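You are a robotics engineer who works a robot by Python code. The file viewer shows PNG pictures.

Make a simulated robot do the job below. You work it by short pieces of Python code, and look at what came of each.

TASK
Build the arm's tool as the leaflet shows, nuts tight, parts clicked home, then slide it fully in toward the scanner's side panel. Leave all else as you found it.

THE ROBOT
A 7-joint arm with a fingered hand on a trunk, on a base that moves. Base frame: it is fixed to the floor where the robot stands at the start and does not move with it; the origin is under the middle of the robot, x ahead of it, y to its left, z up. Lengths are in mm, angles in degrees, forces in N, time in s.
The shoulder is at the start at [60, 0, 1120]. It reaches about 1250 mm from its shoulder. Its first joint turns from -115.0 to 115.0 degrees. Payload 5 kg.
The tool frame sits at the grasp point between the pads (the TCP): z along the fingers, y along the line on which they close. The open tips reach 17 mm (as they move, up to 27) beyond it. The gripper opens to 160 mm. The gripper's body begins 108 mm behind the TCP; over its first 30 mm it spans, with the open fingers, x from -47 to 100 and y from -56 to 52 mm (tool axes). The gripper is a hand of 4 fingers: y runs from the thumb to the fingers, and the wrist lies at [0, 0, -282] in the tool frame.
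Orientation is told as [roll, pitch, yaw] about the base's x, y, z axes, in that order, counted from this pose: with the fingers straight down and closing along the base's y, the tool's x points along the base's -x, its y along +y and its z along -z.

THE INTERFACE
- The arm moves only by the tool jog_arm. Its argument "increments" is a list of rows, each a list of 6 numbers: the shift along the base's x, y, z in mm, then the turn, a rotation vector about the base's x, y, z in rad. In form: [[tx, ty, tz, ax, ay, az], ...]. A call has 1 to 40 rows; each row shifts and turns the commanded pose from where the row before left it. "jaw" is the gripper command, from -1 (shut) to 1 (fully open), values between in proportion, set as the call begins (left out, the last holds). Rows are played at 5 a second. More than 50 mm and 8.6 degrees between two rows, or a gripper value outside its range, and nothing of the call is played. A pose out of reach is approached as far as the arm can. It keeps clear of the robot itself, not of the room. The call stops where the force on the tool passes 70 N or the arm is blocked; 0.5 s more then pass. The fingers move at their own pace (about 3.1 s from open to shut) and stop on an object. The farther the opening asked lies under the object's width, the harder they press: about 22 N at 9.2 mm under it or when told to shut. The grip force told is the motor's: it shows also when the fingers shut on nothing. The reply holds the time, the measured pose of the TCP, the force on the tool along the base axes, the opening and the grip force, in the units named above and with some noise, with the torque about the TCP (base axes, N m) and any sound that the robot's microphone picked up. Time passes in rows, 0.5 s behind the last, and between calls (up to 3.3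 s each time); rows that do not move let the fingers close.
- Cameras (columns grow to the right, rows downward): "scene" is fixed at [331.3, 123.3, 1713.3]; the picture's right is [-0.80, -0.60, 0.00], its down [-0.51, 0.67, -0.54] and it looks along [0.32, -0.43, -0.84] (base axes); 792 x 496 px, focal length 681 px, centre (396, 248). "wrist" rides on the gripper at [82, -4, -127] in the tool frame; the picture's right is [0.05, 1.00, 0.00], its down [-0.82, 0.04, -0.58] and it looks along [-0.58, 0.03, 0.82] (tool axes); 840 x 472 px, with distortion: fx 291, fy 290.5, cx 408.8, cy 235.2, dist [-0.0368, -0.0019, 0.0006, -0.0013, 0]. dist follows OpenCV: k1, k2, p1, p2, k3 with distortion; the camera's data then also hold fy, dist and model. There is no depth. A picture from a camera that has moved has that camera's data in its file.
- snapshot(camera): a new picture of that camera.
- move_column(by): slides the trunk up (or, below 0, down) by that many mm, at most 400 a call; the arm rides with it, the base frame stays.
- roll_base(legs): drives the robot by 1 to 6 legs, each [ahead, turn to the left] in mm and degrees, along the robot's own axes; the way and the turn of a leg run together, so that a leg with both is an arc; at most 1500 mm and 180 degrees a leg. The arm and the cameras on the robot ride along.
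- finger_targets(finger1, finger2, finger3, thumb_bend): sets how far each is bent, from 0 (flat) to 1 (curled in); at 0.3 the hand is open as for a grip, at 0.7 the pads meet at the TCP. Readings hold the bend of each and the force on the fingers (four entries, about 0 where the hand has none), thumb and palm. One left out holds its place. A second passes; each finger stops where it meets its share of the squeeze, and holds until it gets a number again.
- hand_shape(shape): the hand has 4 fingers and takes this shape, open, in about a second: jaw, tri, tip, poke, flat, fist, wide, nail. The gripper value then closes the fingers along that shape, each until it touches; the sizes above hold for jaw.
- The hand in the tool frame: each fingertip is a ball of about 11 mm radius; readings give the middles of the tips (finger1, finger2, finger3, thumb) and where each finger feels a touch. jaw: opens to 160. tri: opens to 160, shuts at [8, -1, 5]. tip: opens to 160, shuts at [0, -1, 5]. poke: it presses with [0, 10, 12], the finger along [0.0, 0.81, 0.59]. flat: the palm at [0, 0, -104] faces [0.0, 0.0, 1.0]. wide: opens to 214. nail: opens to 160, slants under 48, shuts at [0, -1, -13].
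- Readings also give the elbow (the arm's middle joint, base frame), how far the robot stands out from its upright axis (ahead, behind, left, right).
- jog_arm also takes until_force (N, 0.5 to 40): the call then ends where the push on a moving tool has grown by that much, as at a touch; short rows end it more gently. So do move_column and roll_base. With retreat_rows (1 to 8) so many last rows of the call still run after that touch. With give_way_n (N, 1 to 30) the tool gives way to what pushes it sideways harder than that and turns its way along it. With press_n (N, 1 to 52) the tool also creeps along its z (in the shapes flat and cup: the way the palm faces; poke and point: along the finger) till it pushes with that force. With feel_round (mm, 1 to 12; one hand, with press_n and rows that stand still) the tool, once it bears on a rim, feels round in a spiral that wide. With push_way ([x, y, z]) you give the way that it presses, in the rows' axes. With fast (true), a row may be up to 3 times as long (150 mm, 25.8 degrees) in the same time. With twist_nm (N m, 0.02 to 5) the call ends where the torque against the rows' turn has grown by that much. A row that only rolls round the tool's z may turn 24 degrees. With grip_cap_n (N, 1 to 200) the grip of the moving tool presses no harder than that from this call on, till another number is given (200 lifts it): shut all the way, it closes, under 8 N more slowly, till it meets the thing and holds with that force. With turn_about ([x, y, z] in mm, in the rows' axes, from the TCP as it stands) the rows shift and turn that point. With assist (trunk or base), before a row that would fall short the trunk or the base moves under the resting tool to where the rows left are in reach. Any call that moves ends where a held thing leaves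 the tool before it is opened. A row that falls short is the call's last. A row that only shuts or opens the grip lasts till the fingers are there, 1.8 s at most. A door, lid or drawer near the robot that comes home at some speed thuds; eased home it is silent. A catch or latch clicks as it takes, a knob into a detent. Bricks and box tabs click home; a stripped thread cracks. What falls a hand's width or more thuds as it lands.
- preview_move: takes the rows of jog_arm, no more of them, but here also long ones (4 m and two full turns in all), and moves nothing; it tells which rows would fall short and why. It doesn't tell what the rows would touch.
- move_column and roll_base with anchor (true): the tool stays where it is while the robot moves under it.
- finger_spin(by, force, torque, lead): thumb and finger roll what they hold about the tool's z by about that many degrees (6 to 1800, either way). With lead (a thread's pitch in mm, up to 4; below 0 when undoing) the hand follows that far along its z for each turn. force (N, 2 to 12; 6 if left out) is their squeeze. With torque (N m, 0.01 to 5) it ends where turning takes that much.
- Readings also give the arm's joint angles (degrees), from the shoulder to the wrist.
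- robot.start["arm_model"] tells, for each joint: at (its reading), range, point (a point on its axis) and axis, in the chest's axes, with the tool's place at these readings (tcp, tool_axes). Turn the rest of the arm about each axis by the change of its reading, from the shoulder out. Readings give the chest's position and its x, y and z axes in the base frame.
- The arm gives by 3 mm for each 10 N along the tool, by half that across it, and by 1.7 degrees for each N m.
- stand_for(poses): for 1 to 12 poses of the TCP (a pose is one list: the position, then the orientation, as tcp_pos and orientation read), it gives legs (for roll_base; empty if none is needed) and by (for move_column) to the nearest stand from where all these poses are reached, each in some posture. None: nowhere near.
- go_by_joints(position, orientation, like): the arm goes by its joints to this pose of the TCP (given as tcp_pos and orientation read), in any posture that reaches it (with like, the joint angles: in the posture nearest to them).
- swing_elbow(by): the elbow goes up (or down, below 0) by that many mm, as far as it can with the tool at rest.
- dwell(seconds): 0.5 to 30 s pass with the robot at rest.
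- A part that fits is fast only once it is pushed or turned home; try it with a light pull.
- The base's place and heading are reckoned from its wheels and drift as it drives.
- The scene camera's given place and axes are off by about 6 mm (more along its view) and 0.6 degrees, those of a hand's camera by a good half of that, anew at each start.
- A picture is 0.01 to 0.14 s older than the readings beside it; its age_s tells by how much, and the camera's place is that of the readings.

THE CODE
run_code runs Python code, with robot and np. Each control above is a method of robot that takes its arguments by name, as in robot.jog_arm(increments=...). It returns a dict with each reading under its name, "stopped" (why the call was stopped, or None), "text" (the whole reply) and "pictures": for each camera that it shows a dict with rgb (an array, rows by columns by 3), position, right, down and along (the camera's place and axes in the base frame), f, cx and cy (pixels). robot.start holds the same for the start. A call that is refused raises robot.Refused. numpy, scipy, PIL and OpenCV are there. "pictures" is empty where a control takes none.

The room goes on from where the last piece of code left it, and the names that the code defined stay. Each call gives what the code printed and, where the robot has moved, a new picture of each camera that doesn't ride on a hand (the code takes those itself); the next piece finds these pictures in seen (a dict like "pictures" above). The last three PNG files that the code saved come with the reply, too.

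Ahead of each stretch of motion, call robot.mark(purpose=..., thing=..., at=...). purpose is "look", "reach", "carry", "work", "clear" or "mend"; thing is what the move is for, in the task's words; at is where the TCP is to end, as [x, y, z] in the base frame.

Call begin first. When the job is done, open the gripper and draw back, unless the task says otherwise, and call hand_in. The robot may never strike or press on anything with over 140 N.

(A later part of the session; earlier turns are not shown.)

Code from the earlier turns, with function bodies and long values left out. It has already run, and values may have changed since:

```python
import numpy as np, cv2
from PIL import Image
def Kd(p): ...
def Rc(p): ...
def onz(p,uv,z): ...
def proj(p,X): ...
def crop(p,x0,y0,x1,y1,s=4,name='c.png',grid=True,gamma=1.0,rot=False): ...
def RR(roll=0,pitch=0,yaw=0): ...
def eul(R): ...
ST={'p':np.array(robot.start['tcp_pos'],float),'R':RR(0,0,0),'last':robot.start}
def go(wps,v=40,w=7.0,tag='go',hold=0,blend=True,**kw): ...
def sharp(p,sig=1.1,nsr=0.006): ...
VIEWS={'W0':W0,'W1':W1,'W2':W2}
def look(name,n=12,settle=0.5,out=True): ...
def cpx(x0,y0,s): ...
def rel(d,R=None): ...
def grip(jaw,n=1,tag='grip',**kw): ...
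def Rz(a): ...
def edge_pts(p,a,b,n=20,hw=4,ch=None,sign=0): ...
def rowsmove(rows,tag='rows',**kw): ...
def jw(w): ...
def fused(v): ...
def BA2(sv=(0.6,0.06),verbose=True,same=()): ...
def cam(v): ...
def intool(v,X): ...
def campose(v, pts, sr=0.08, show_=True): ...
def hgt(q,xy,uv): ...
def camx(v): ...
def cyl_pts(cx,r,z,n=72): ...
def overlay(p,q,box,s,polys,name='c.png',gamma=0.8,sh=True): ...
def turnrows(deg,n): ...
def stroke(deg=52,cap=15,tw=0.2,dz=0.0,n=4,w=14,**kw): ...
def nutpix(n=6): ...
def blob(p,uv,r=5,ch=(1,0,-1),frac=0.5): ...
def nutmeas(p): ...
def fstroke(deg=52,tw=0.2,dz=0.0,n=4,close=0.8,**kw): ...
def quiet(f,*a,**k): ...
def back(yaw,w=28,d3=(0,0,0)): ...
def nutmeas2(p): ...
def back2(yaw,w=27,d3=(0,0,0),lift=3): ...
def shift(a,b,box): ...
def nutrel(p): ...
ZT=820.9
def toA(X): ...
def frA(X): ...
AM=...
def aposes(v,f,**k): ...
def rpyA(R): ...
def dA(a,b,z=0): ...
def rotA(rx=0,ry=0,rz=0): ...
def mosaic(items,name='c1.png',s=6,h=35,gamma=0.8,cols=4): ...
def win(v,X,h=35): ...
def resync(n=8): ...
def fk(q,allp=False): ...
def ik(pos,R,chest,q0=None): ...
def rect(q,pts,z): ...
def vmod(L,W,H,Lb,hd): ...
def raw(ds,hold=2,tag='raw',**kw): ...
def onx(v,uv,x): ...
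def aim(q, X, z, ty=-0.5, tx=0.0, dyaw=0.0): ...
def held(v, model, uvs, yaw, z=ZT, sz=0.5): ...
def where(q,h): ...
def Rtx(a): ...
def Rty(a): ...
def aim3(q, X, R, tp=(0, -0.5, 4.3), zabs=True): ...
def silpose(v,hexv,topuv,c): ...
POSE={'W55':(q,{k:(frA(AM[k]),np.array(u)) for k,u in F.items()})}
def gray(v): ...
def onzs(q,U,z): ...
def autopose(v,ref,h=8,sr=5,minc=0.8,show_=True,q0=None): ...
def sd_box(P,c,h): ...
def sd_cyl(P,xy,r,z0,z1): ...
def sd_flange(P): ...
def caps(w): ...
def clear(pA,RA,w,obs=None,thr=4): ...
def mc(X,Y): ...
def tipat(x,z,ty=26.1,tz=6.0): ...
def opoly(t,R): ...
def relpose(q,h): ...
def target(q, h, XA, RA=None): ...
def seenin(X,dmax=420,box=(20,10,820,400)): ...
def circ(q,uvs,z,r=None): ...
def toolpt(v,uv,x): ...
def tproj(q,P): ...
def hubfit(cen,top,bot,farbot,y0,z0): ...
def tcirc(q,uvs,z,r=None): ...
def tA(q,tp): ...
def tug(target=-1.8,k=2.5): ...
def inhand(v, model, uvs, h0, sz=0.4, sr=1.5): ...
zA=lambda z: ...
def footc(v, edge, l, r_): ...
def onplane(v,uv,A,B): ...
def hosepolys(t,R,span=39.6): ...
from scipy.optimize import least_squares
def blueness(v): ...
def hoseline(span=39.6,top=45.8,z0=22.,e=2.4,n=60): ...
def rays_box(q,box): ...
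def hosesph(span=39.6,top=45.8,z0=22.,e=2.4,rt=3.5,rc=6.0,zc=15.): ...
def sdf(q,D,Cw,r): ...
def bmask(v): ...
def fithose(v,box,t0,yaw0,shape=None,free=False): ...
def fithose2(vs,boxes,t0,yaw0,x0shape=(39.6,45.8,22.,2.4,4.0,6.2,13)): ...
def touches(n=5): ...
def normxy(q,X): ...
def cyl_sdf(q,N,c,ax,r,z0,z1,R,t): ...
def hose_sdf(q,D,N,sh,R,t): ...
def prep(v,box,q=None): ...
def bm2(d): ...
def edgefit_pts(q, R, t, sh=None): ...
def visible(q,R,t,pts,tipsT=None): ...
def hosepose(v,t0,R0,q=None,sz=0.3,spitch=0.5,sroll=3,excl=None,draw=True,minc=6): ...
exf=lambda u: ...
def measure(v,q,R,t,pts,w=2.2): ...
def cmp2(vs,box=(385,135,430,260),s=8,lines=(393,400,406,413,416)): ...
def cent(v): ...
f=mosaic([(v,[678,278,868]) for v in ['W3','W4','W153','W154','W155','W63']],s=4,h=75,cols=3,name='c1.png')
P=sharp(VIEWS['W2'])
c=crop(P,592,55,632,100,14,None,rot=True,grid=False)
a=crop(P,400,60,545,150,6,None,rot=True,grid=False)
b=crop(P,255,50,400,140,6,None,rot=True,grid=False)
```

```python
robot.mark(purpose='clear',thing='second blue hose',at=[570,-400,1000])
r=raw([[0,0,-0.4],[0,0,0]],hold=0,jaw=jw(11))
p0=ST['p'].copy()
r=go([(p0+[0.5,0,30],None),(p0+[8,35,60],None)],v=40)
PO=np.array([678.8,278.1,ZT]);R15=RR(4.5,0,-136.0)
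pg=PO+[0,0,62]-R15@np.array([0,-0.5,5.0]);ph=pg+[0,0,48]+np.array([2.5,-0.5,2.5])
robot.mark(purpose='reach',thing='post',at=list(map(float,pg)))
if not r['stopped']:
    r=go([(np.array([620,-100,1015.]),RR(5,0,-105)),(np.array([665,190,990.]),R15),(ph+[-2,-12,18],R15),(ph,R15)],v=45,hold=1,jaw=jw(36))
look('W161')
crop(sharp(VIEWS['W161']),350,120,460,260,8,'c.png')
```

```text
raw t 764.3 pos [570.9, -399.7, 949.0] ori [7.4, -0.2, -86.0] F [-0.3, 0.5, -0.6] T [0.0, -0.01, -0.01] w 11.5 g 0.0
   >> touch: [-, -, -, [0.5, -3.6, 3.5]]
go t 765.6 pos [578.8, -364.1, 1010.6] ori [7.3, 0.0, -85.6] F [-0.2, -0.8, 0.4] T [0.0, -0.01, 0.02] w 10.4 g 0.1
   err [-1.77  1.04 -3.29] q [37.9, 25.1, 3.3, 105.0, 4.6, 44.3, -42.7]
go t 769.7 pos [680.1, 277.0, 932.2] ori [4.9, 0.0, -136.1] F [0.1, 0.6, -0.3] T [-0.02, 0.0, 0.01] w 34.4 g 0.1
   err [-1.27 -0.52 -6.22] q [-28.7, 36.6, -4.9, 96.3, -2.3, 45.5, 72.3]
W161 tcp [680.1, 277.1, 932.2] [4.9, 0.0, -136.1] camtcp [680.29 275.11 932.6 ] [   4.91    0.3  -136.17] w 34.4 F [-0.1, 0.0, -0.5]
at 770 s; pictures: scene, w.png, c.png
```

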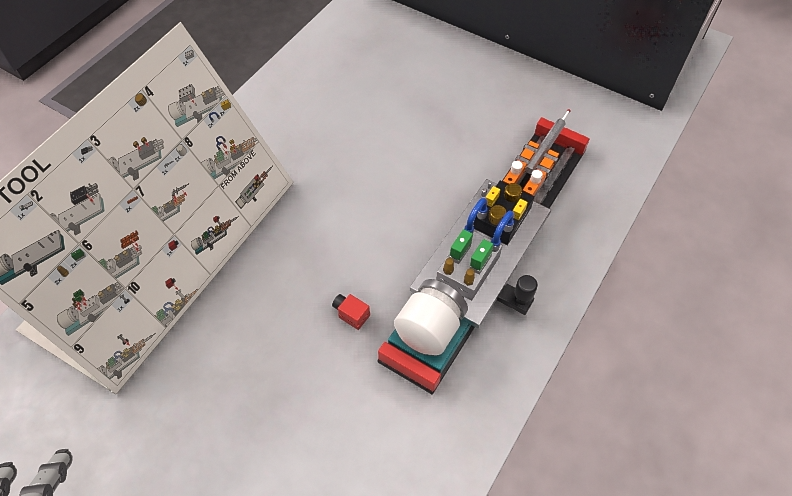

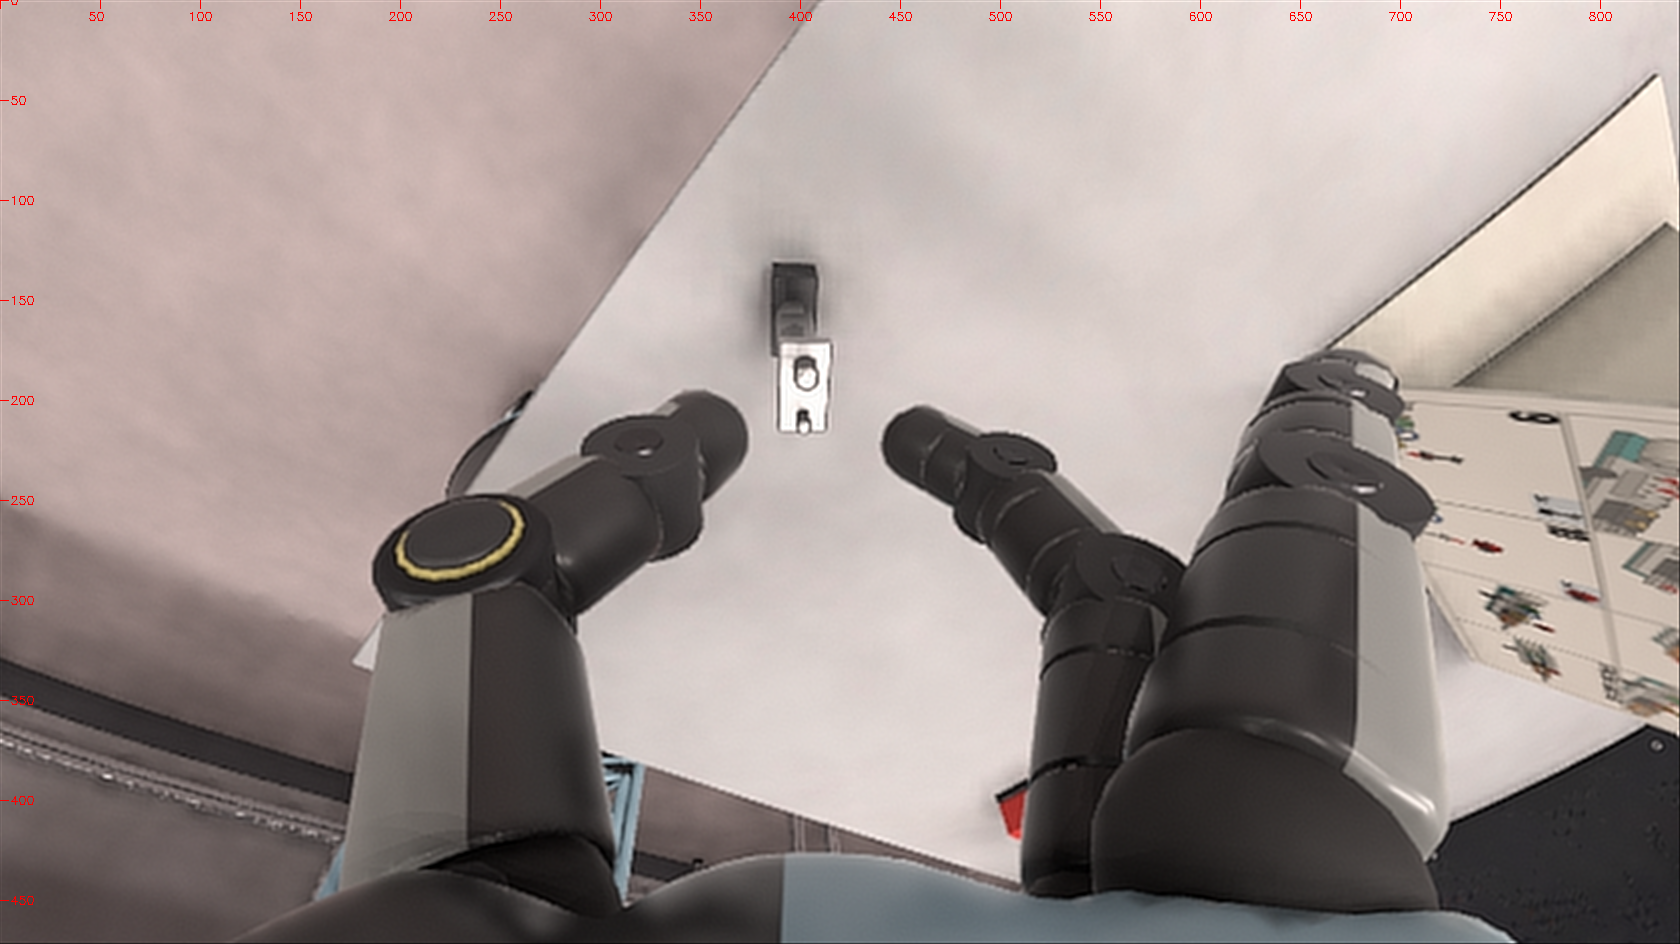

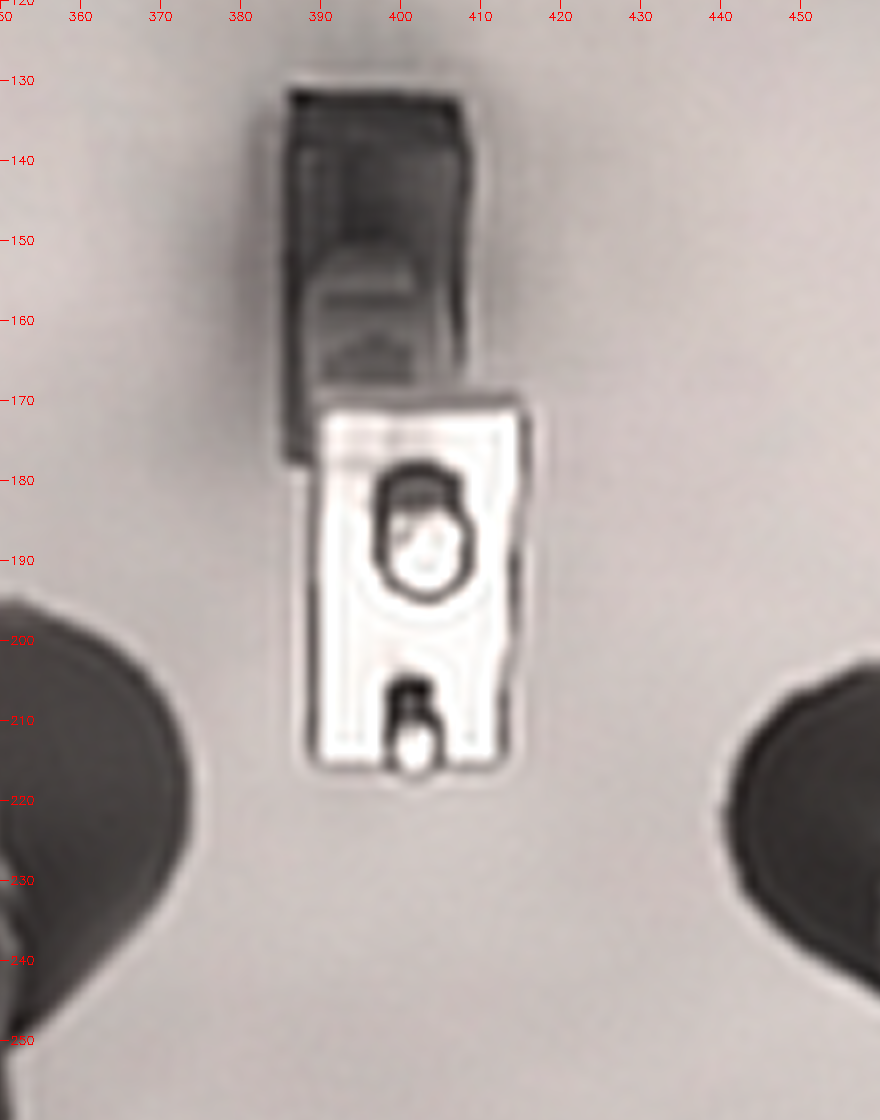

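```python
g=cpx(350,120,8)
def PM(s):
    L,W,hf,Lp,Wp,hp,xb,hb,xs,hs=s
    return dict(fRL0=(-L,-W,0),fRR0=(-L,W,0),fRL=(-L,-W,hf),fRR=(-L,W,hf),fFL=(L,-W,hf),fFR=(L,W,hf),pRL=(-Lp,-Wp,hp),pRR=(-Lp,Wp,hp),pFL=(Lp,-Wp,hp),pFR=(Lp,Wp,hp),big=(xb,0,hb),small=(xs,0,hs))
OB={'W161':dict(fRL0=g(287,88),fRR0=g(460,95),fRR=g(472,152),fFL=g(283,466),pRL=g(315,408),pRR=g(530,408),pFL=g(310,768),pFR=g(507,768),big=g(427,553),small=g(416,745)),
'W154':dict(fRL0=f(478,630),fRR0=f(592,690),fRL=f(410,683),fRR=f(541,722),fFR=f(472,884),pRL=f(70,955),pRR=f(245,1018),pFR=f(192,1170),pFL=f(45,1118),big=f(78,1088),small=f(66,1166)),
'W153':dict(fRL0=f(1635,82),fRR0=f(1728,135),fRL=f(1588,120),fFR=f(1622,302),pRL=f(1352,305),pRR=f(1480,358),pFR=f(1424,506),pFL=f(1305,457),big=f(1363,410),small=f(1337,490))}
QS={v:cam(v) for v in OB}
def ff(x):
    M=PM(x[:10]);out=[]
    for i,(v,o) in enumerate(OB.items()):
        t=np.r_[x[11:13],ZT]+(x[13+3*(i-1):16+3*(i-1)] if i else 0)
        out.append((proj(QS[v],np.array([M[k] for k in o])@Rz(x[10]).T+t)-np.array(list(o.values()))).ravel()/0.5)
    return np.concatenate(out+[x[13:]/1.0])
s=least_squares(ff,np.r_[17,8.5,16.8,17,8.5,77,-8.5,87,8.5,86,-136,678.8,278.1,np.zeros(6)],loss='soft_l1');print(np.round(s.x,2));print(np.round(s.fun*0.5,1))
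PS=s.x[:10].copy();PMd=PM(PS)
```

```text
[  16.37    8.48   17.16   15.37    7.79   77.31   -8.31   86.56    8.14   85.93 -136.31  679.81  277.32   -0.45   -0.24    0.46   -0.99   -0.35   -1.06]
[ 0.4  0.4 -0.2  0.2 -0.  -0.4  0.8 -0.3  0.2  0.1 -0.3  0.7  0.  -0.4 -0.7 -0.3 -0.1  0.1  0.1 -0.1  0.4  0.3  0.1  0.1  0.4 -0.7 -1.4  5.   0.3  0.8  0.1
 -1.3 -2.2 -0.4  0.1  0.5 -0.6 -0.   0.  -0.8  0.3  0.5  0.1 -0.1  0.2 -0.1 -0.3 -0.6  0.7  0.4  0.3 -0.3  0.4  1.4  0.   0.2 -0.1 -0.1 -0.7  0.2 -0.3 -0.4
 -0.2 -0.1  0.2 -0.5 -0.2 -0.5]
at 770 s; pictures: none, as the robot has not moved
```

```python
q=cam('W161');print(q['T'],eul(q['TR']))
PO=np.array([679.81,277.32,ZT])
p=aim3(q,PO+[0,0,62],q['TR'],(0,-0.4,5.0))+[0,0,-1.5];print(p-ST['p'])
r=go([(p,RR(4.5,0,-136.2))],v=35,jaw=jw(26),hold=1)
look('W162',out=False)
q=cam('W162');print(q['T'],eul(q['TR']))
def postpolys(t,R):
    L,W,hf,Lp,Wp,hp,xb,hb,xs,hs=PS
    rc=lambda l,w,z:np.array([[-l,-w,z],[-l,w,z],[l,w,z],[l,-w,z]])@R.T+t
    return [(rc(L,W,0),(255,0,0)),(rc(L,W,hf),(255,0,0)),(rc(Lp,Wp,hp),(0,200,0)),((np.array([[xb,0,hb]])@R.T+t),(0,0,255)),((np.array([[xs,0,hs]])@R.T+t),(0,0,255))]
overlay(VIEWS['W162'],q,(355,130,465,280),8,postpolys(PO,Rz(-136.31)))
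```

```text
[680.19 276.2  932.38] [   4.9     0.18 -136.14]
[ -0.41   1.13 -45.96]
go t 771.4 pos [678.5, 279.9, 887.8] ori [4.9, 0.0, -136.5] F [0.0, -0.4, -0.1] T [0.01, 0.01, -0.01] w 25.5 g 0.0
   err [-2.47  1.25 -4.66] q [-29.0, 40.0, -5.1, 97.1, -2.0, 41.5, 73.0]
W162 tcp [678.4, 279.8, 887.9] [4.9, 0.0, -136.6] camtcp [679.88 278.   888.52] [   4.9     0.15 -136.56] w 25.4 F [-0.1, -0.2, -0.7]
[679.07 278.99 888.11] [   4.9     0.09 -136.57]
at 772 s; pictures: scene, c.png
```

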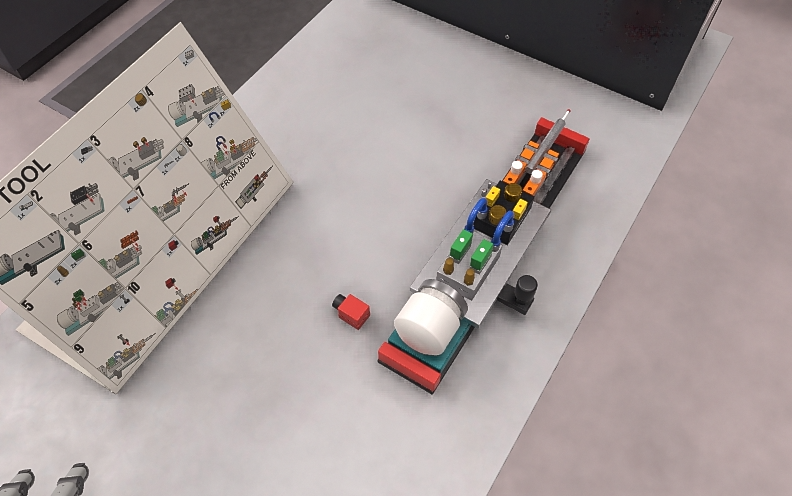

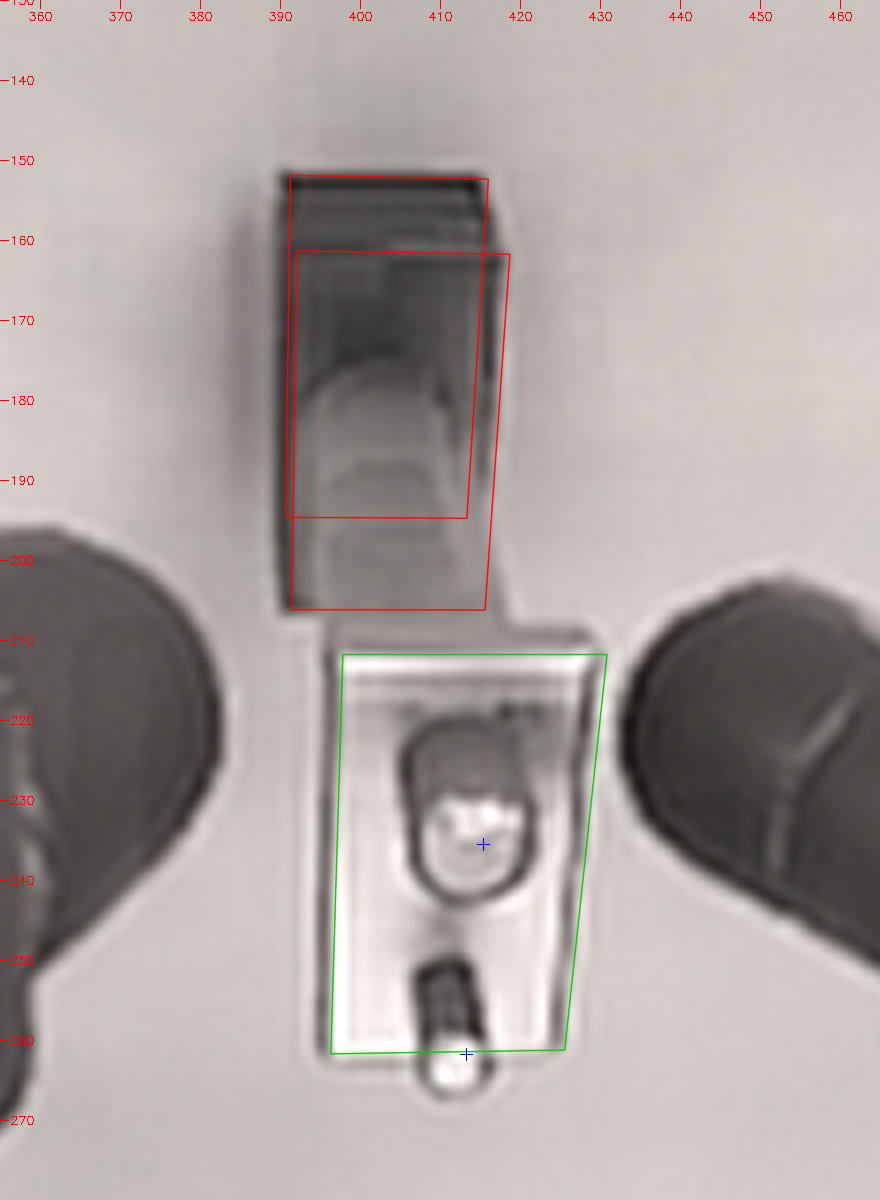

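```python
g=cpx(355,130,8)
OB['W162']=dict(fRL0=g(277,172),fRR0=g(480,177),fRR=g(500,256),fFL=g(278,615),pRL=g(327,655),pRR=g(597,655),pFL=g(319,1063),pFR=g(556,1060),big=g(472,846),small=g(456,1066))
o=OB['W162'];h=held('W162',[PMd[k] for k in o],list(o.values()),-136.3)
tw=q['position']+Rc(q)@h[0];print('column at grip height in tool',(tw+[0,0,62]-q['T'])@q['TR'],ST['last']['fingertips'])
```

```text
held [ 679.48  278.16  821.92 -136.24] tool [-0.38 -4.77 66.03] res [ 0.4  0.4 -0.1  0.2  0.  -0.2  0.5 -0.4  0.2  0.4 -0.2  0.4 -0.  -0.4 -0.2 -0.5 -0.2  0.4 -0.2 -0.6]
column at grip height in tool [-0.28  0.52  4.25] [[29.4, 124.3, -13.8], [0.2, 23.6, 5.9], [-30.7, 123.6, -14.1], [-0.4, -25.5, 4.1]]
at 772 s; pictures: none, as the robot has not moved
```

```python
r=grip(-1,n=1,grip_cap_n=7.5)
touches(1)
look('W163',settle=0,out=False)
q=cam('W163');print(q['T'],eul(q['TR']))
tw=q['position']+Rc(q)@h[0];Rw=Rc(q)@h[1]
overlay(VIEWS['W163'],q,(355,130,465,280),8,postpolys(tw,Rw))
```

```text
grip t 773.4 pos [678.4, 279.8, 887.6] ori [4.9, 0.0, -136.6] F [0.5, 0.2, -0.1] T [-0.03, 0.01, -0.01] w 10.6 g 7.4
   >> mean force: [-0.08, -0.01, 0.15] | touch: [-, [0.9, 7.1, 4.7], -, [0.1, -6.9, 4.8]]
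   tips [[30.0, 113.7, -5.7], [0.6, 14.9, 5.8], [-30.2, 113.9, -5.9], [0.0, -17.0, 4.3]] ff [0.0, 6.9, 0.0, 0.1, 6.9, 0.0]
[None, [0.1, 6.7, 5.1], None, [-0.6, -6.7, 4.9]]
finger [0.1 6.7 5.1] [0. 0. 0.] thumb [-0.6 -6.7  4.9] [0. 0. 0.] tips [[  0.6  14.9   5.8]
 [  0.  -17.    4.3]] 10.6 [0.0, 7.0, 0.0, 0.0, 6.9, 0.0]
W163 tcp [678.4, 279.7, 887.7] [4.9, 0.0, -136.6] camtcp [679.96 278.01 888.32] [   4.9     0.14 -136.56] w 10.6 F [0.2, 0.2, 0.4]
[679.1  278.94 887.91] [   4.9     0.09 -136.58]
at 774 s; pictures: scene, c.png
```

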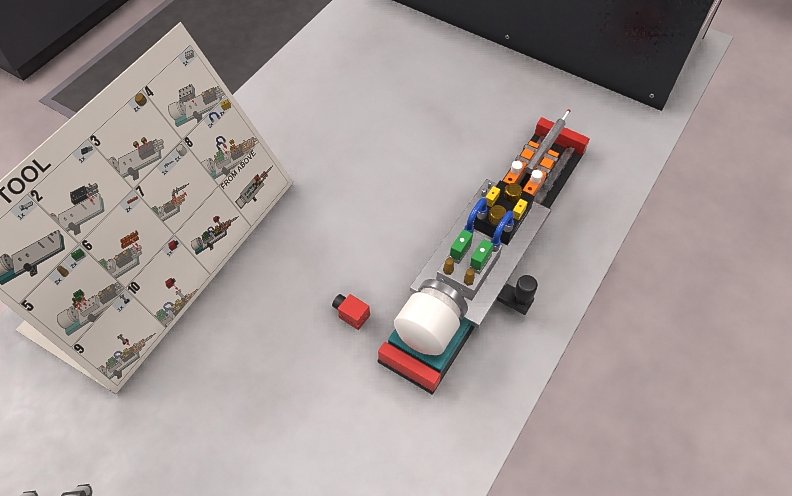

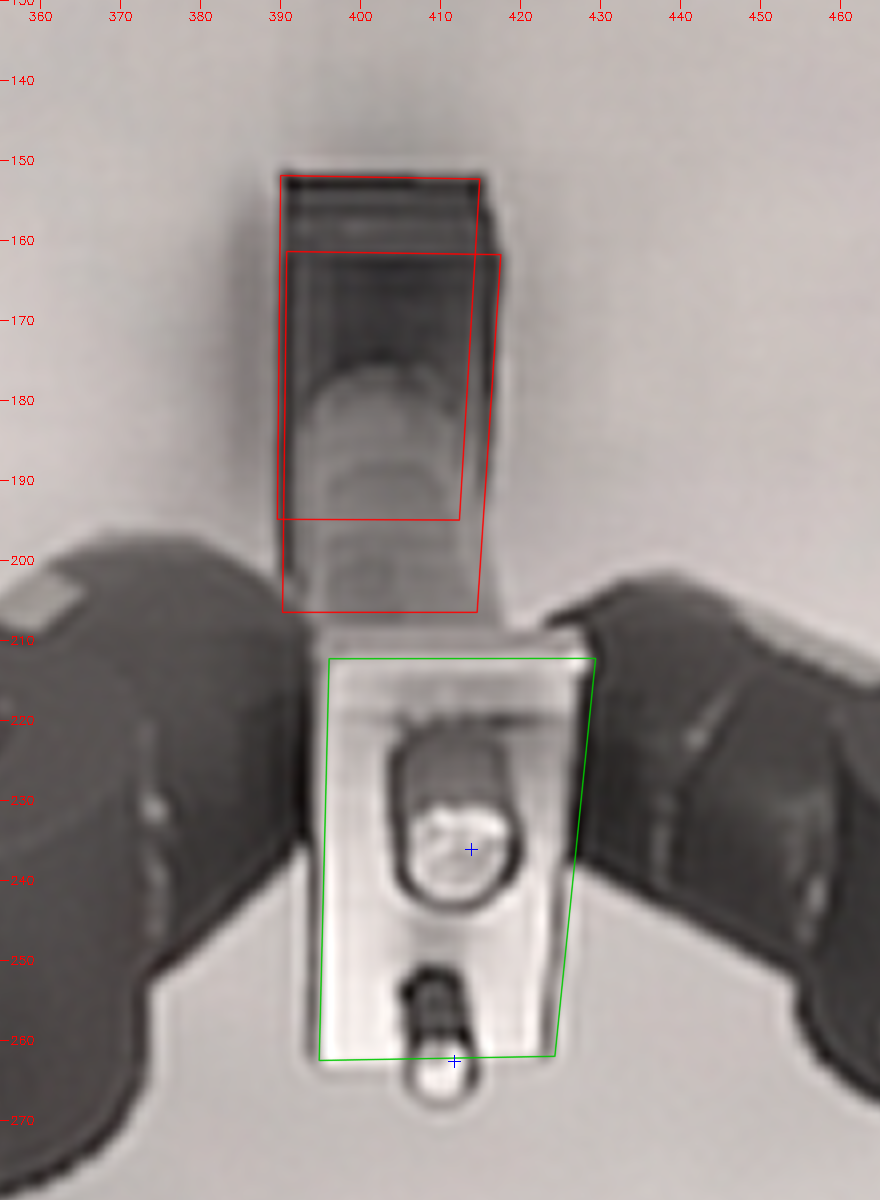

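```python
QS={v:cam(v) for v in OB};OB['W154'].pop('pFL',None);OB['W154'].pop('pRR',None)
def ff(x):
    M=PM(x[:10]);out=[]
    for i,(v,o) in enumerate(OB.items()):
        t=np.r_[x[11:13],ZT]+x[13+3*i:16+3*i]
        out.append((proj(QS[v],np.array([M[k] for k in o])@Rz(x[10]).T+t)-np.array(list(o.values()))).ravel()/0.45)
    return np.concatenate(out+[x[13:]/0.7])
s=least_squares(ff,np.r_[PS,-136,679.5,277.8,np.zeros(12)],loss='soft_l1');print(list(OB),np.round(s.x,2))
PS=s.x[:10].copy();PMd=PM(PS)
o=OB['W162'];h=held('W162',[PMd[k] for k in o],list(o.values()),-136.3,sz=0.4)
o=dict(fRL0=g(279,173),fRR0=g(483,178),fRR=g(501,257),pRL=g(312,659),pRR=g(587,659),pFL=g(307,1070),pFR=g(544,1066),big=g(458,854),small=g(443,1074))
hP=inhand('W163',[PMd[k] for k in o],list(o.values()),h)
print(AM['pA'],AM['pB'],AM['cFR'],AM['cFL'])
vs=[a for a in seenin(frA([33,44,9]),260)];print(vs)
```

```text
['W161', 'W154', 'W153', 'W162'] [  16.36    8.52   17.32   15.5     7.8    77.46   -8.36   86.62    8.29   86.03 -136.25  679.35  277.37    0.56    0.07    0.19   -0.17   -0.26    0.19
   -0.56   -0.42   -1.23    0.17    0.83    1.02]
 held [ 679.37  278.02  821.54 -136.2 ] tool [-0.55 -4.77 66.41] res [ 0.4  0.5 -0.1  0.3  0.1 -0.1  0.5 -0.3  0.2  0.2 -0.3  0.2 -0.  -0.2 -0.2 -0.4 -0.2  0.2 -0.2 -0.5]
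 inhand d [ 0.25  0.16  0.65 -0.3  -0.55  0.01] res [ 0.2  0.2 -0.2  0.1 -0.1 -0.1  0.5  0.4 -0.4  0.5  0.1 -0.5  0.1 -0.3 -0.1  0.1 -0.2 -0.6]
(25, 44, 9.8) (41.9, 44.1, 8.6) (54.9, 55.4, 0) (54.9, -55.2, 0)
[('W1', 354, 199, 254), ('W6', 453, 206, 244), ('W7', 471, 249, 194), ('W8', 471, 249, 194), ('W9', 472, 252, 194), ('W13', 498, 110, 215), ('W14', 512, 124, 184), ('W15', 332, 95, 181), ('W16', 511, 123, 183), ('W17', 376, 61, 173), ('W18', 521, 175, 196), ('W19', 476, 82, 172), ('W20', 507, 86, 172), ('W21', 510, 155, 189), ('W22', 522, 155, 190), ('W25', 454, 121, 212), ('W26', 459, 140, 179), ('W27', 477, 115, 247), ('W47', 603, 143, 248), ('W48', 615, 155, 239), ('W49', 618, 152, 237), ('W50', 622, 155, 232), ('W80', 497, 99, 210), ('W81', 506, 102, 196), ('W82', 507, 108, 192), ('W83', 506, 105, 191), ('W84', 523, 116, 171), ('W85', 524, 115, 169), ('W89', 447, 99, 200), ('W90', 452, 104, 182), ('W91', 458, 112, 169), ('W92', 458, 112, 169), ('W93', 456, 110, 174), ('W105', 405, 113, 180), ('W106', 411, 121, 159), ('W107', 408, 119, 158), ('W108', 408, 121, 154), ('W109', 407, 123, 151), ('W110', 409, 125, 148), ('W114', 500, 189, 212), ('W115', 513, 205, 195), ('W116', 513, 208, 196), ('W117', 515, 212, 191), ('W118', 518, 215, 189), ('W122', 365, 124, 202), ('W123', 364, 136, 183), ('W124', 366, 135, 182), ('W125', 365, 136, 177), ('W126', 364, 140, 173), ('W127', 365, 135, 180), ('W128', 366, 139, 175), ('W132', 477, 212, 242), ('W133', 486, 224, 226), ('W134', 487, 226, 225), ('W135', 487, 226, 222), ('W136', 487, 227, 222), ('W137', 487, 226, 224), ('W138', 488, 228, 223), ('W139', 488, 228, 223), ('W140', 487, 226, 224), ('W141', 491, 231, 218), ('W160', 422, 260, 259)]
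at 774 s; pictures: none, as the robot has not moved
```

```python
q=cam('W163')
p,Rcmd=target(q,hP,[33.8,44.05,32]);print(p,eul(Rcmd))
off_here=q['T']-ST['p'];off_there=np.array([-1.6,0.3,-3.0]);p=p+off_here-off_there;print(off_here,p)
robot.mark(purpose='carry',thing='post',at=list(map(float,p-[0,0,35])))
p0=ST['p'].copy()
wps=[(p0+[0,0,25],None),(p0+[-5,-60,85],RR(4.7,0,-131)),(np.array([635,-250,1010.]),Rcmd),(np.array([604,-455,1000.]),Rcmd),(p,Rcmd)]
r=go(wps,v=42,hold=1)
look('W164')
q=cam('W164');print(q['T'],eul(q['TR']));where(q,hP)
tw=q['position']+Rc(q)@hP[0];Rw=Rc(q)@hP[1]
overlay(VIEWS['W164'],q,(340,105,470,280),7,postpolys(tw,Rw)+[(frA(AM[k])[None],(255,0,255)) for k in ['pA','pB','cFR']])
```

```text
[ 602.99 -482.64  975.42] [  3.91  -0.19 -85.41]
[-1.86  0.29 -4.55] [ 602.73 -482.66  973.88]
go t 778.9 pos [601.5, -482.6, 968.5] ori [4.2, -0.1, -85.8] F [-0.3, -0.2, 0.7] T [0.03, -0.01, -0.02] w 10.8 g 7.2
   >> touch: [-, [-0.1, 7.1, 4.6], -, [0.1, -7.1, 5.3]]
   err [-1.23  0.06 -5.38] q [43.4, 37.5, 3.5, 89.3, 0.9, 50.2, -45.6]
W164 tcp [601.5, -482.7, 968.5] [4.2, -0.2, -85.8] camtcp [ 602.15 -484.23  967.38] [  4.22  -0.09 -85.83] w 10.8 F [0.7, -0.7, 0.6]
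[ 601.79 -483.39  968.45] [  4.21  -0.13 -85.82]
 part in A [34.92 44.51 29.57] [-0.1  -0.03 -0.03]
at 779 s; pictures: scene, w.png, c.png
```

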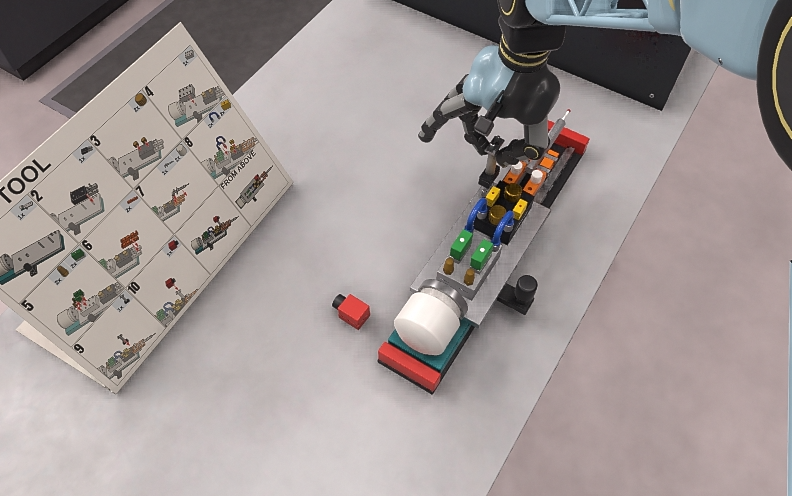

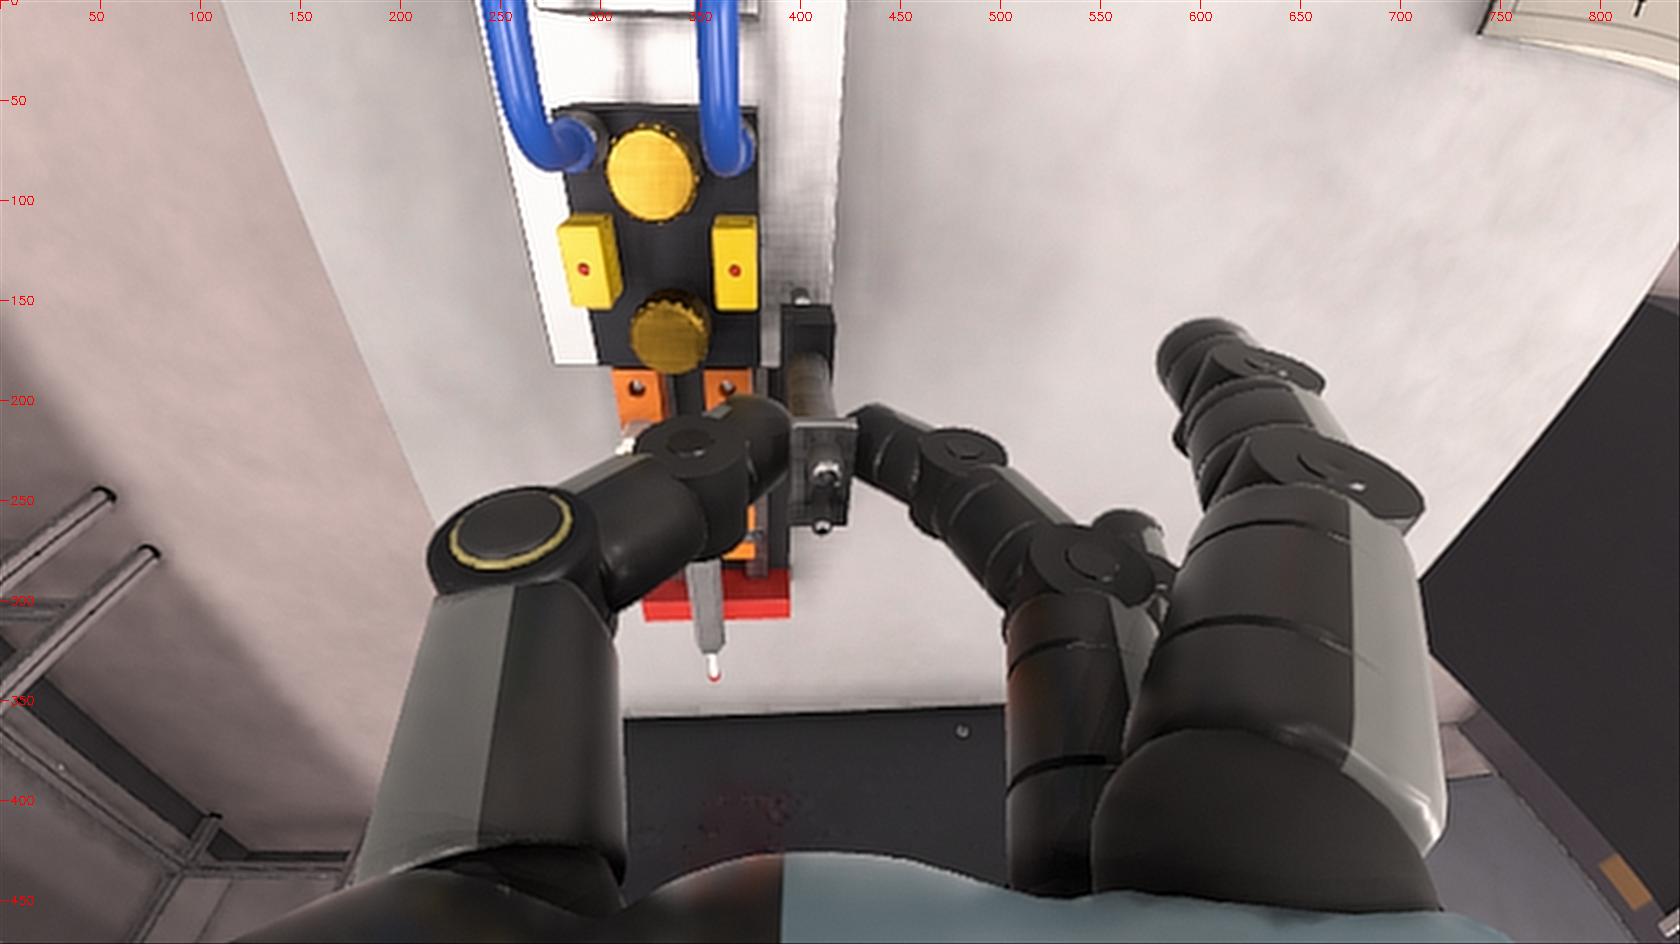

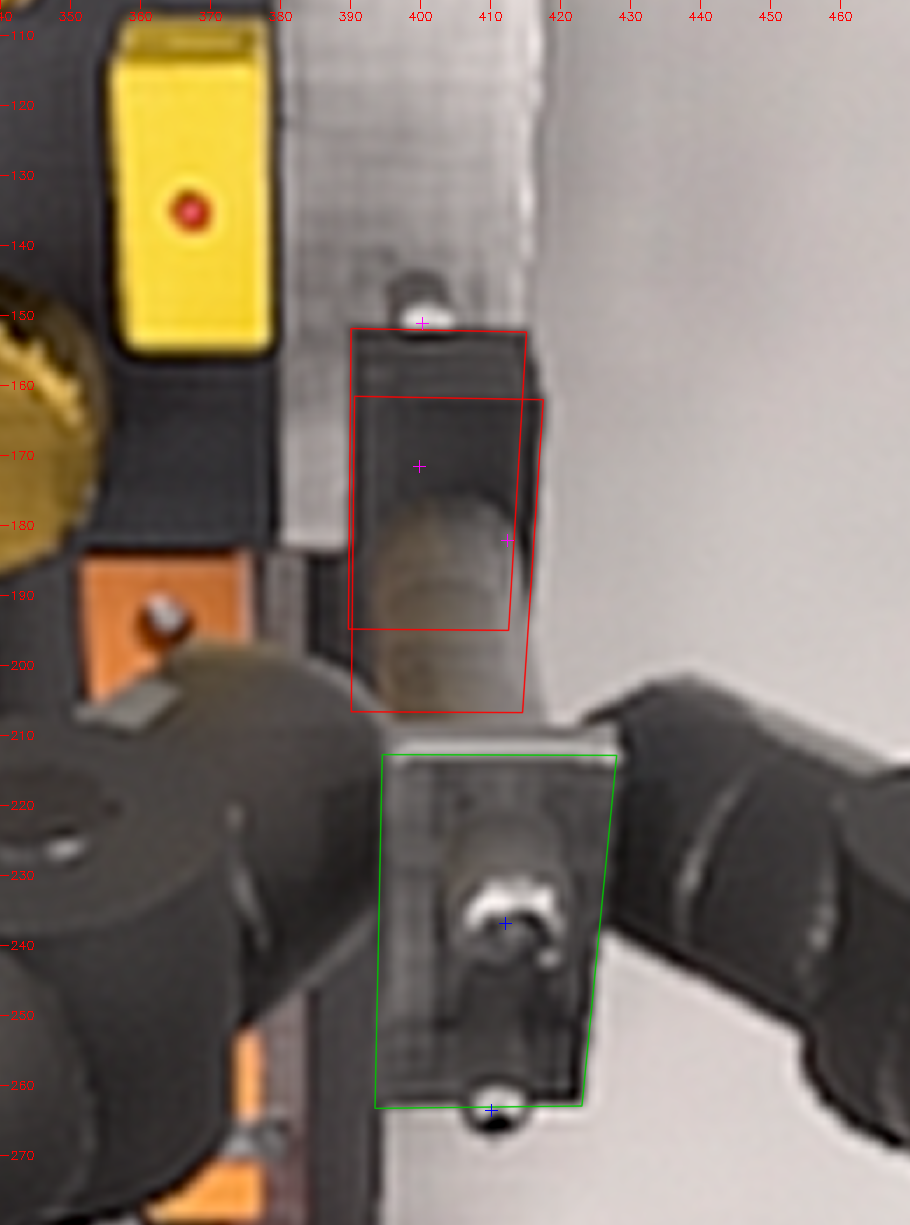

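```python
f=mosaic([(v,frA([36,44,6])) for v in ['W110','W91','W128','W141','W160','W164']],s=8,h=36,cols=3,gamma=0.9)
```

```text
0 W110 (np.int64(376), np.int64(93), np.int64(448), np.int64(165))
1 W91 (np.int64(420), np.int64(81), np.int64(492), np.int64(153))
2 W128 (np.int64(331), np.int64(96), np.int64(403), np.int64(168))
3 W141 (np.int64(453), np.int64(197), np.int64(525), np.int64(269))
4 W160 (np.int64(385), np.int64(225), np.int64(457), np.int64(297))
5 W164 (np.int64(364), np.int64(127), np.int64(436), np.int64(199))
at 779 s; pictures: c1.png
```

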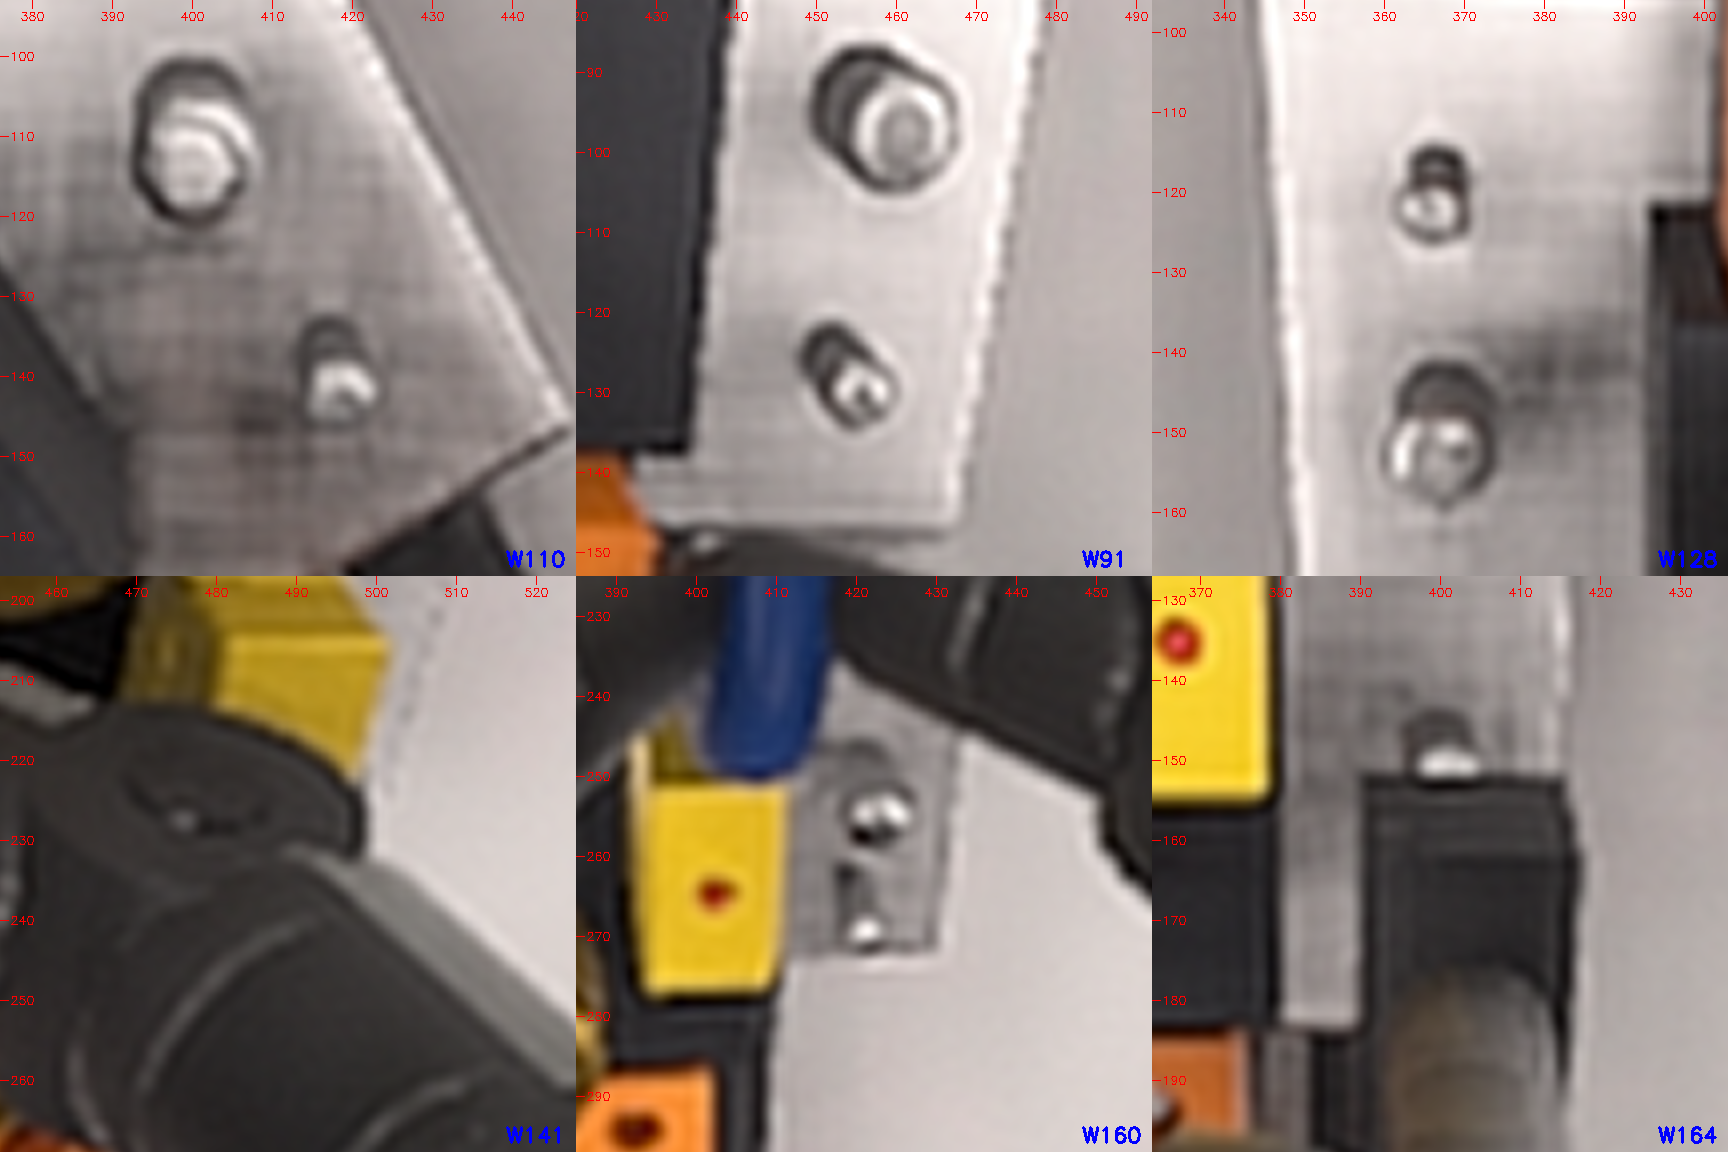

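```python
for v,d in [('W110',dict(pAb=(190,113,0),pArear=(190,57,0),pBb=(330,345,0),c=(570,428,0),pAt=(192,172,10),pBt=(343,402,10))),('W91',dict(pAb=(862,103,0),pArear=(866,45,0),pBb=(830,350,0),c=(962,527,0),pAt=(902,135,10),pBt=(863,397,10))),('W128',dict(pAb=(1445,408,0),pBb=(1437,172,0),pAt=(1438,460,10),pBt=(1433,213,10))),('W160',dict(pAt=(880,824,10),pBt=(866,938,10),c=(938,951,0))),('W164',dict(pAb=(1437,745,0),pArear=(1437,708,0),c=(1330,1028,0),pAt=(1448,778,10)))]:
    qq=cam(v);print(v,{k:tuple(np.round(toA(onz(qq,f(*u[:2]),zA(u[2])))[:2],2).tolist()) for k,u in d.items()})
```

```text
W110 {'pAb': (25.09, 43.72), 'pArear': (22.34, 45.44), 'pBb': (42.05, 43.88), 'c': (55.32, 54.83), 'pAt': (26.06, 43.0), 'pBt': (42.54, 43.72)}
W91 {'pAb': (25.34, 43.48), 'pArear': (21.71, 43.24), 'pBb': (41.89, 43.5), 'c': (54.57, 55.48), 'pAt': (25.57, 43.94), 'pBt': (42.42, 43.78)}
W128 {'pAb': (25.37, 43.88), 'pBb': (42.71, 43.97), 'pAt': (24.9, 44.11), 'pBt': (42.4, 43.93)}
W160 {'pAt': (26.78, 44.04), 'pBt': (43.65, 43.67), 'c': (55.83, 54.93)}
W164 {'pAb': (26.11, 43.91), 'pArear': (22.47, 43.81), 'c': (56.46, 33.58), 'pAt': (25.77, 44.51)}
at 779 s; pictures: none, as the robot has not moved
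```

```python
q=cam('W164')
fe={'ledR':(45.5,(367.3,135.3)),'ledL':(45.5,(292,134.7)),'sRfr':(45,(378.7,155.3)),'sRfl':(45,(358,155.3)),'sRrl':(45,(356,113)),'bRR':(29,(378.5,56)),'cFL':(0,(277,182)),'bFR':(0,(380,183.3)),'sLfl':(45,(284.5,153.5)),'sLfr':(45,(304,153.5)),'pinR':(29,(363.5,193.5))}
POSE['W164']=(q,{k:(onz(q,u,zA(z)),np.array(u)) for k,(z,u) in fe.items()})
r=go([rel(dA(-0.5,-0.5,-16.5))],v=12,hold=2)
look('W165',out=False)
q=autopose('W165','W164',h=6,minc=0.75);where(cam('W165'),hP);where(q,hP)
tw=q['position']+Rc(q)@hP[0];Rw=Rc(q)@hP[1]
overlay(VIEWS['W165'],q,(340,105,470,280),6,postpolys(tw,Rw)+[(frA(k)[None],(255,0,255)) for k in [(26.1,43.9,0),(42.9,43.9,0)]])
```

```text
go t 780.2 pos [600.5, -482.6, 953.7] ori [4.2, -0.2, -85.8] F [-0.1, 0.6, -1.6] T [0.04, -0.01, -0.02] w 10.8 g 7.7
   >> mean force: [0.08, -0.2, -1.09] | touch: [-, [-0.4, 6.2, 5.1], -, [0.2, -7.5, 4.8]]
   err [-1.69 -0.4  -3.68] q [43.4, 38.3, 3.5, 90.0, 0.9, 48.7, -45.6]
W165 tcp [600.5, -482.6, 953.5] [4.2, -0.2, -85.8] camtcp [ 600.56 -483.26  950.77] [  4.21  -0.02 -85.8 ] w 10.8 F [0.2, 0.0, -0.6]
 matched ['ledR', 'ledL', 'sRfr', 'sRfl', 'sRrl', 'bRR', 'cFL', 'bFR', 'sLfl', 'sLfr']
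 campose W165 [ 0.91  0.06 -0.78 -0.01 -0.02 -0.04] T [ 601.41 -482.86  952.44] res [0.1 0.1 0.2 0.1 0.1 0.2 0.4 0.4 0.5 0.4]
 part in A [34.27 43.28 14.33] [-0.11  0.01 -0.02]
 part in A [34.32 44.19 13.57] [-0.09  0.01 -0.06]
at 781 s; pictures: scene, c.png
```

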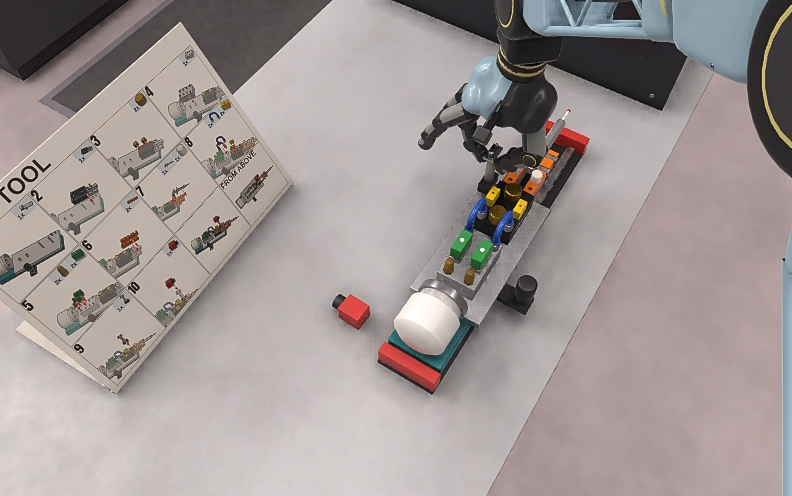

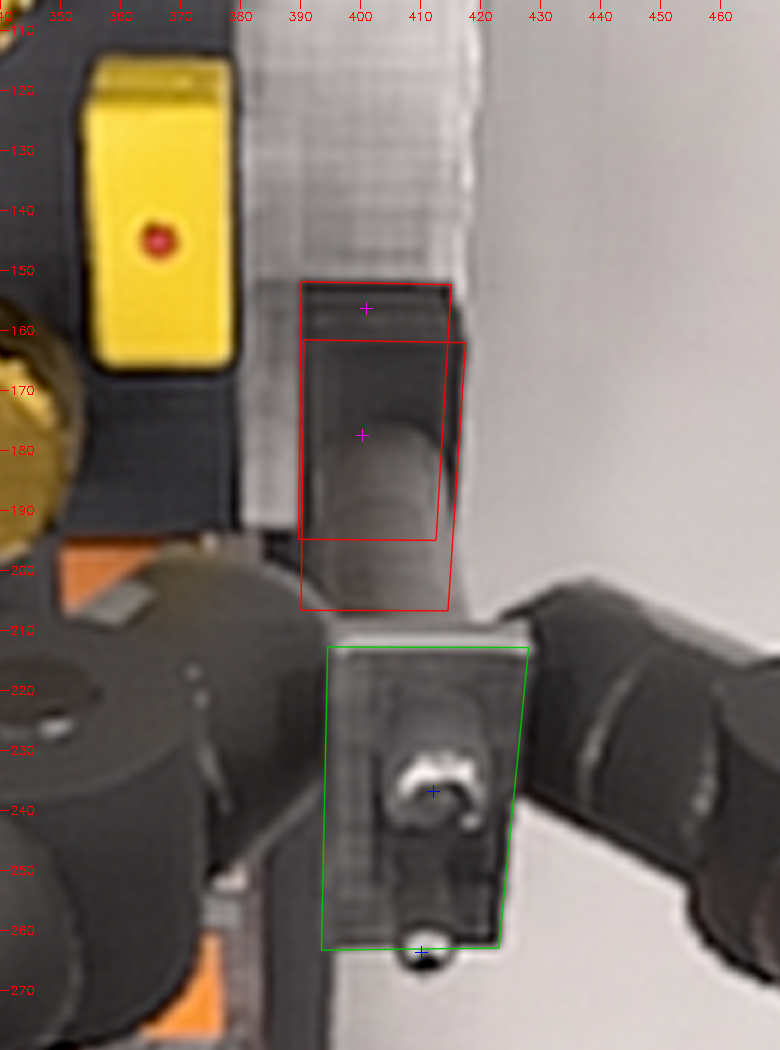

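```python
r=raw([dA(0.1,-0.05,-1.5),dA(0,0,-2),dA(0,0,-2),dA(0,0,-1.5)],hold=2)
look('W166',out=False)
q=autopose('W166','W164',h=6,minc=0.75);where(q,hP)
tw=q['position']+Rc(q)@hP[0];Rw=Rc(q)@hP[1]
overlay(VIEWS['W166'],q,(340,105,470,280),6,postpolys(tw,Rw))
```

```text
raw t 782.0 pos [600.1, -481.5, 946.5] ori [4.2, -0.2, -85.8] F [0.0, 0.5, -0.2] T [-0.02, 0.01, -0.02] w 10.8 g 7.8
   >> mean force: [-0.06, 0.46, -0.99] | touch: [-, [-0.7, 7.2, 5.8], -, [0.3, -7.0, 3.8]]
W166 tcp [600.1, -481.5, 946.6] [4.2, -0.2, -85.8] camtcp [ 601.52 -483.66  946.99] [  4.18  -0.11 -85.79] w 10.8 F [0.4, 0.5, -0.1]
 matched ['ledR', 'ledL', 'sRfr', 'sRfl', 'sRrl', 'bRR', 'cFL', 'bFR', 'sLfl', 'sLfr']
 campose W166 [-0.07  0.06  0.19 -0.02  0.   -0.06] T [ 600.57 -482.49  947.  ] res [0.1 0.1 0.3 0.1 0.1 0.2 0.3 0.9 0.3 0.2]
 part in A [33.96 43.34  8.12] [-0.13 -0.06 -0.07]
at 783 s; pictures: scene, c.png
```

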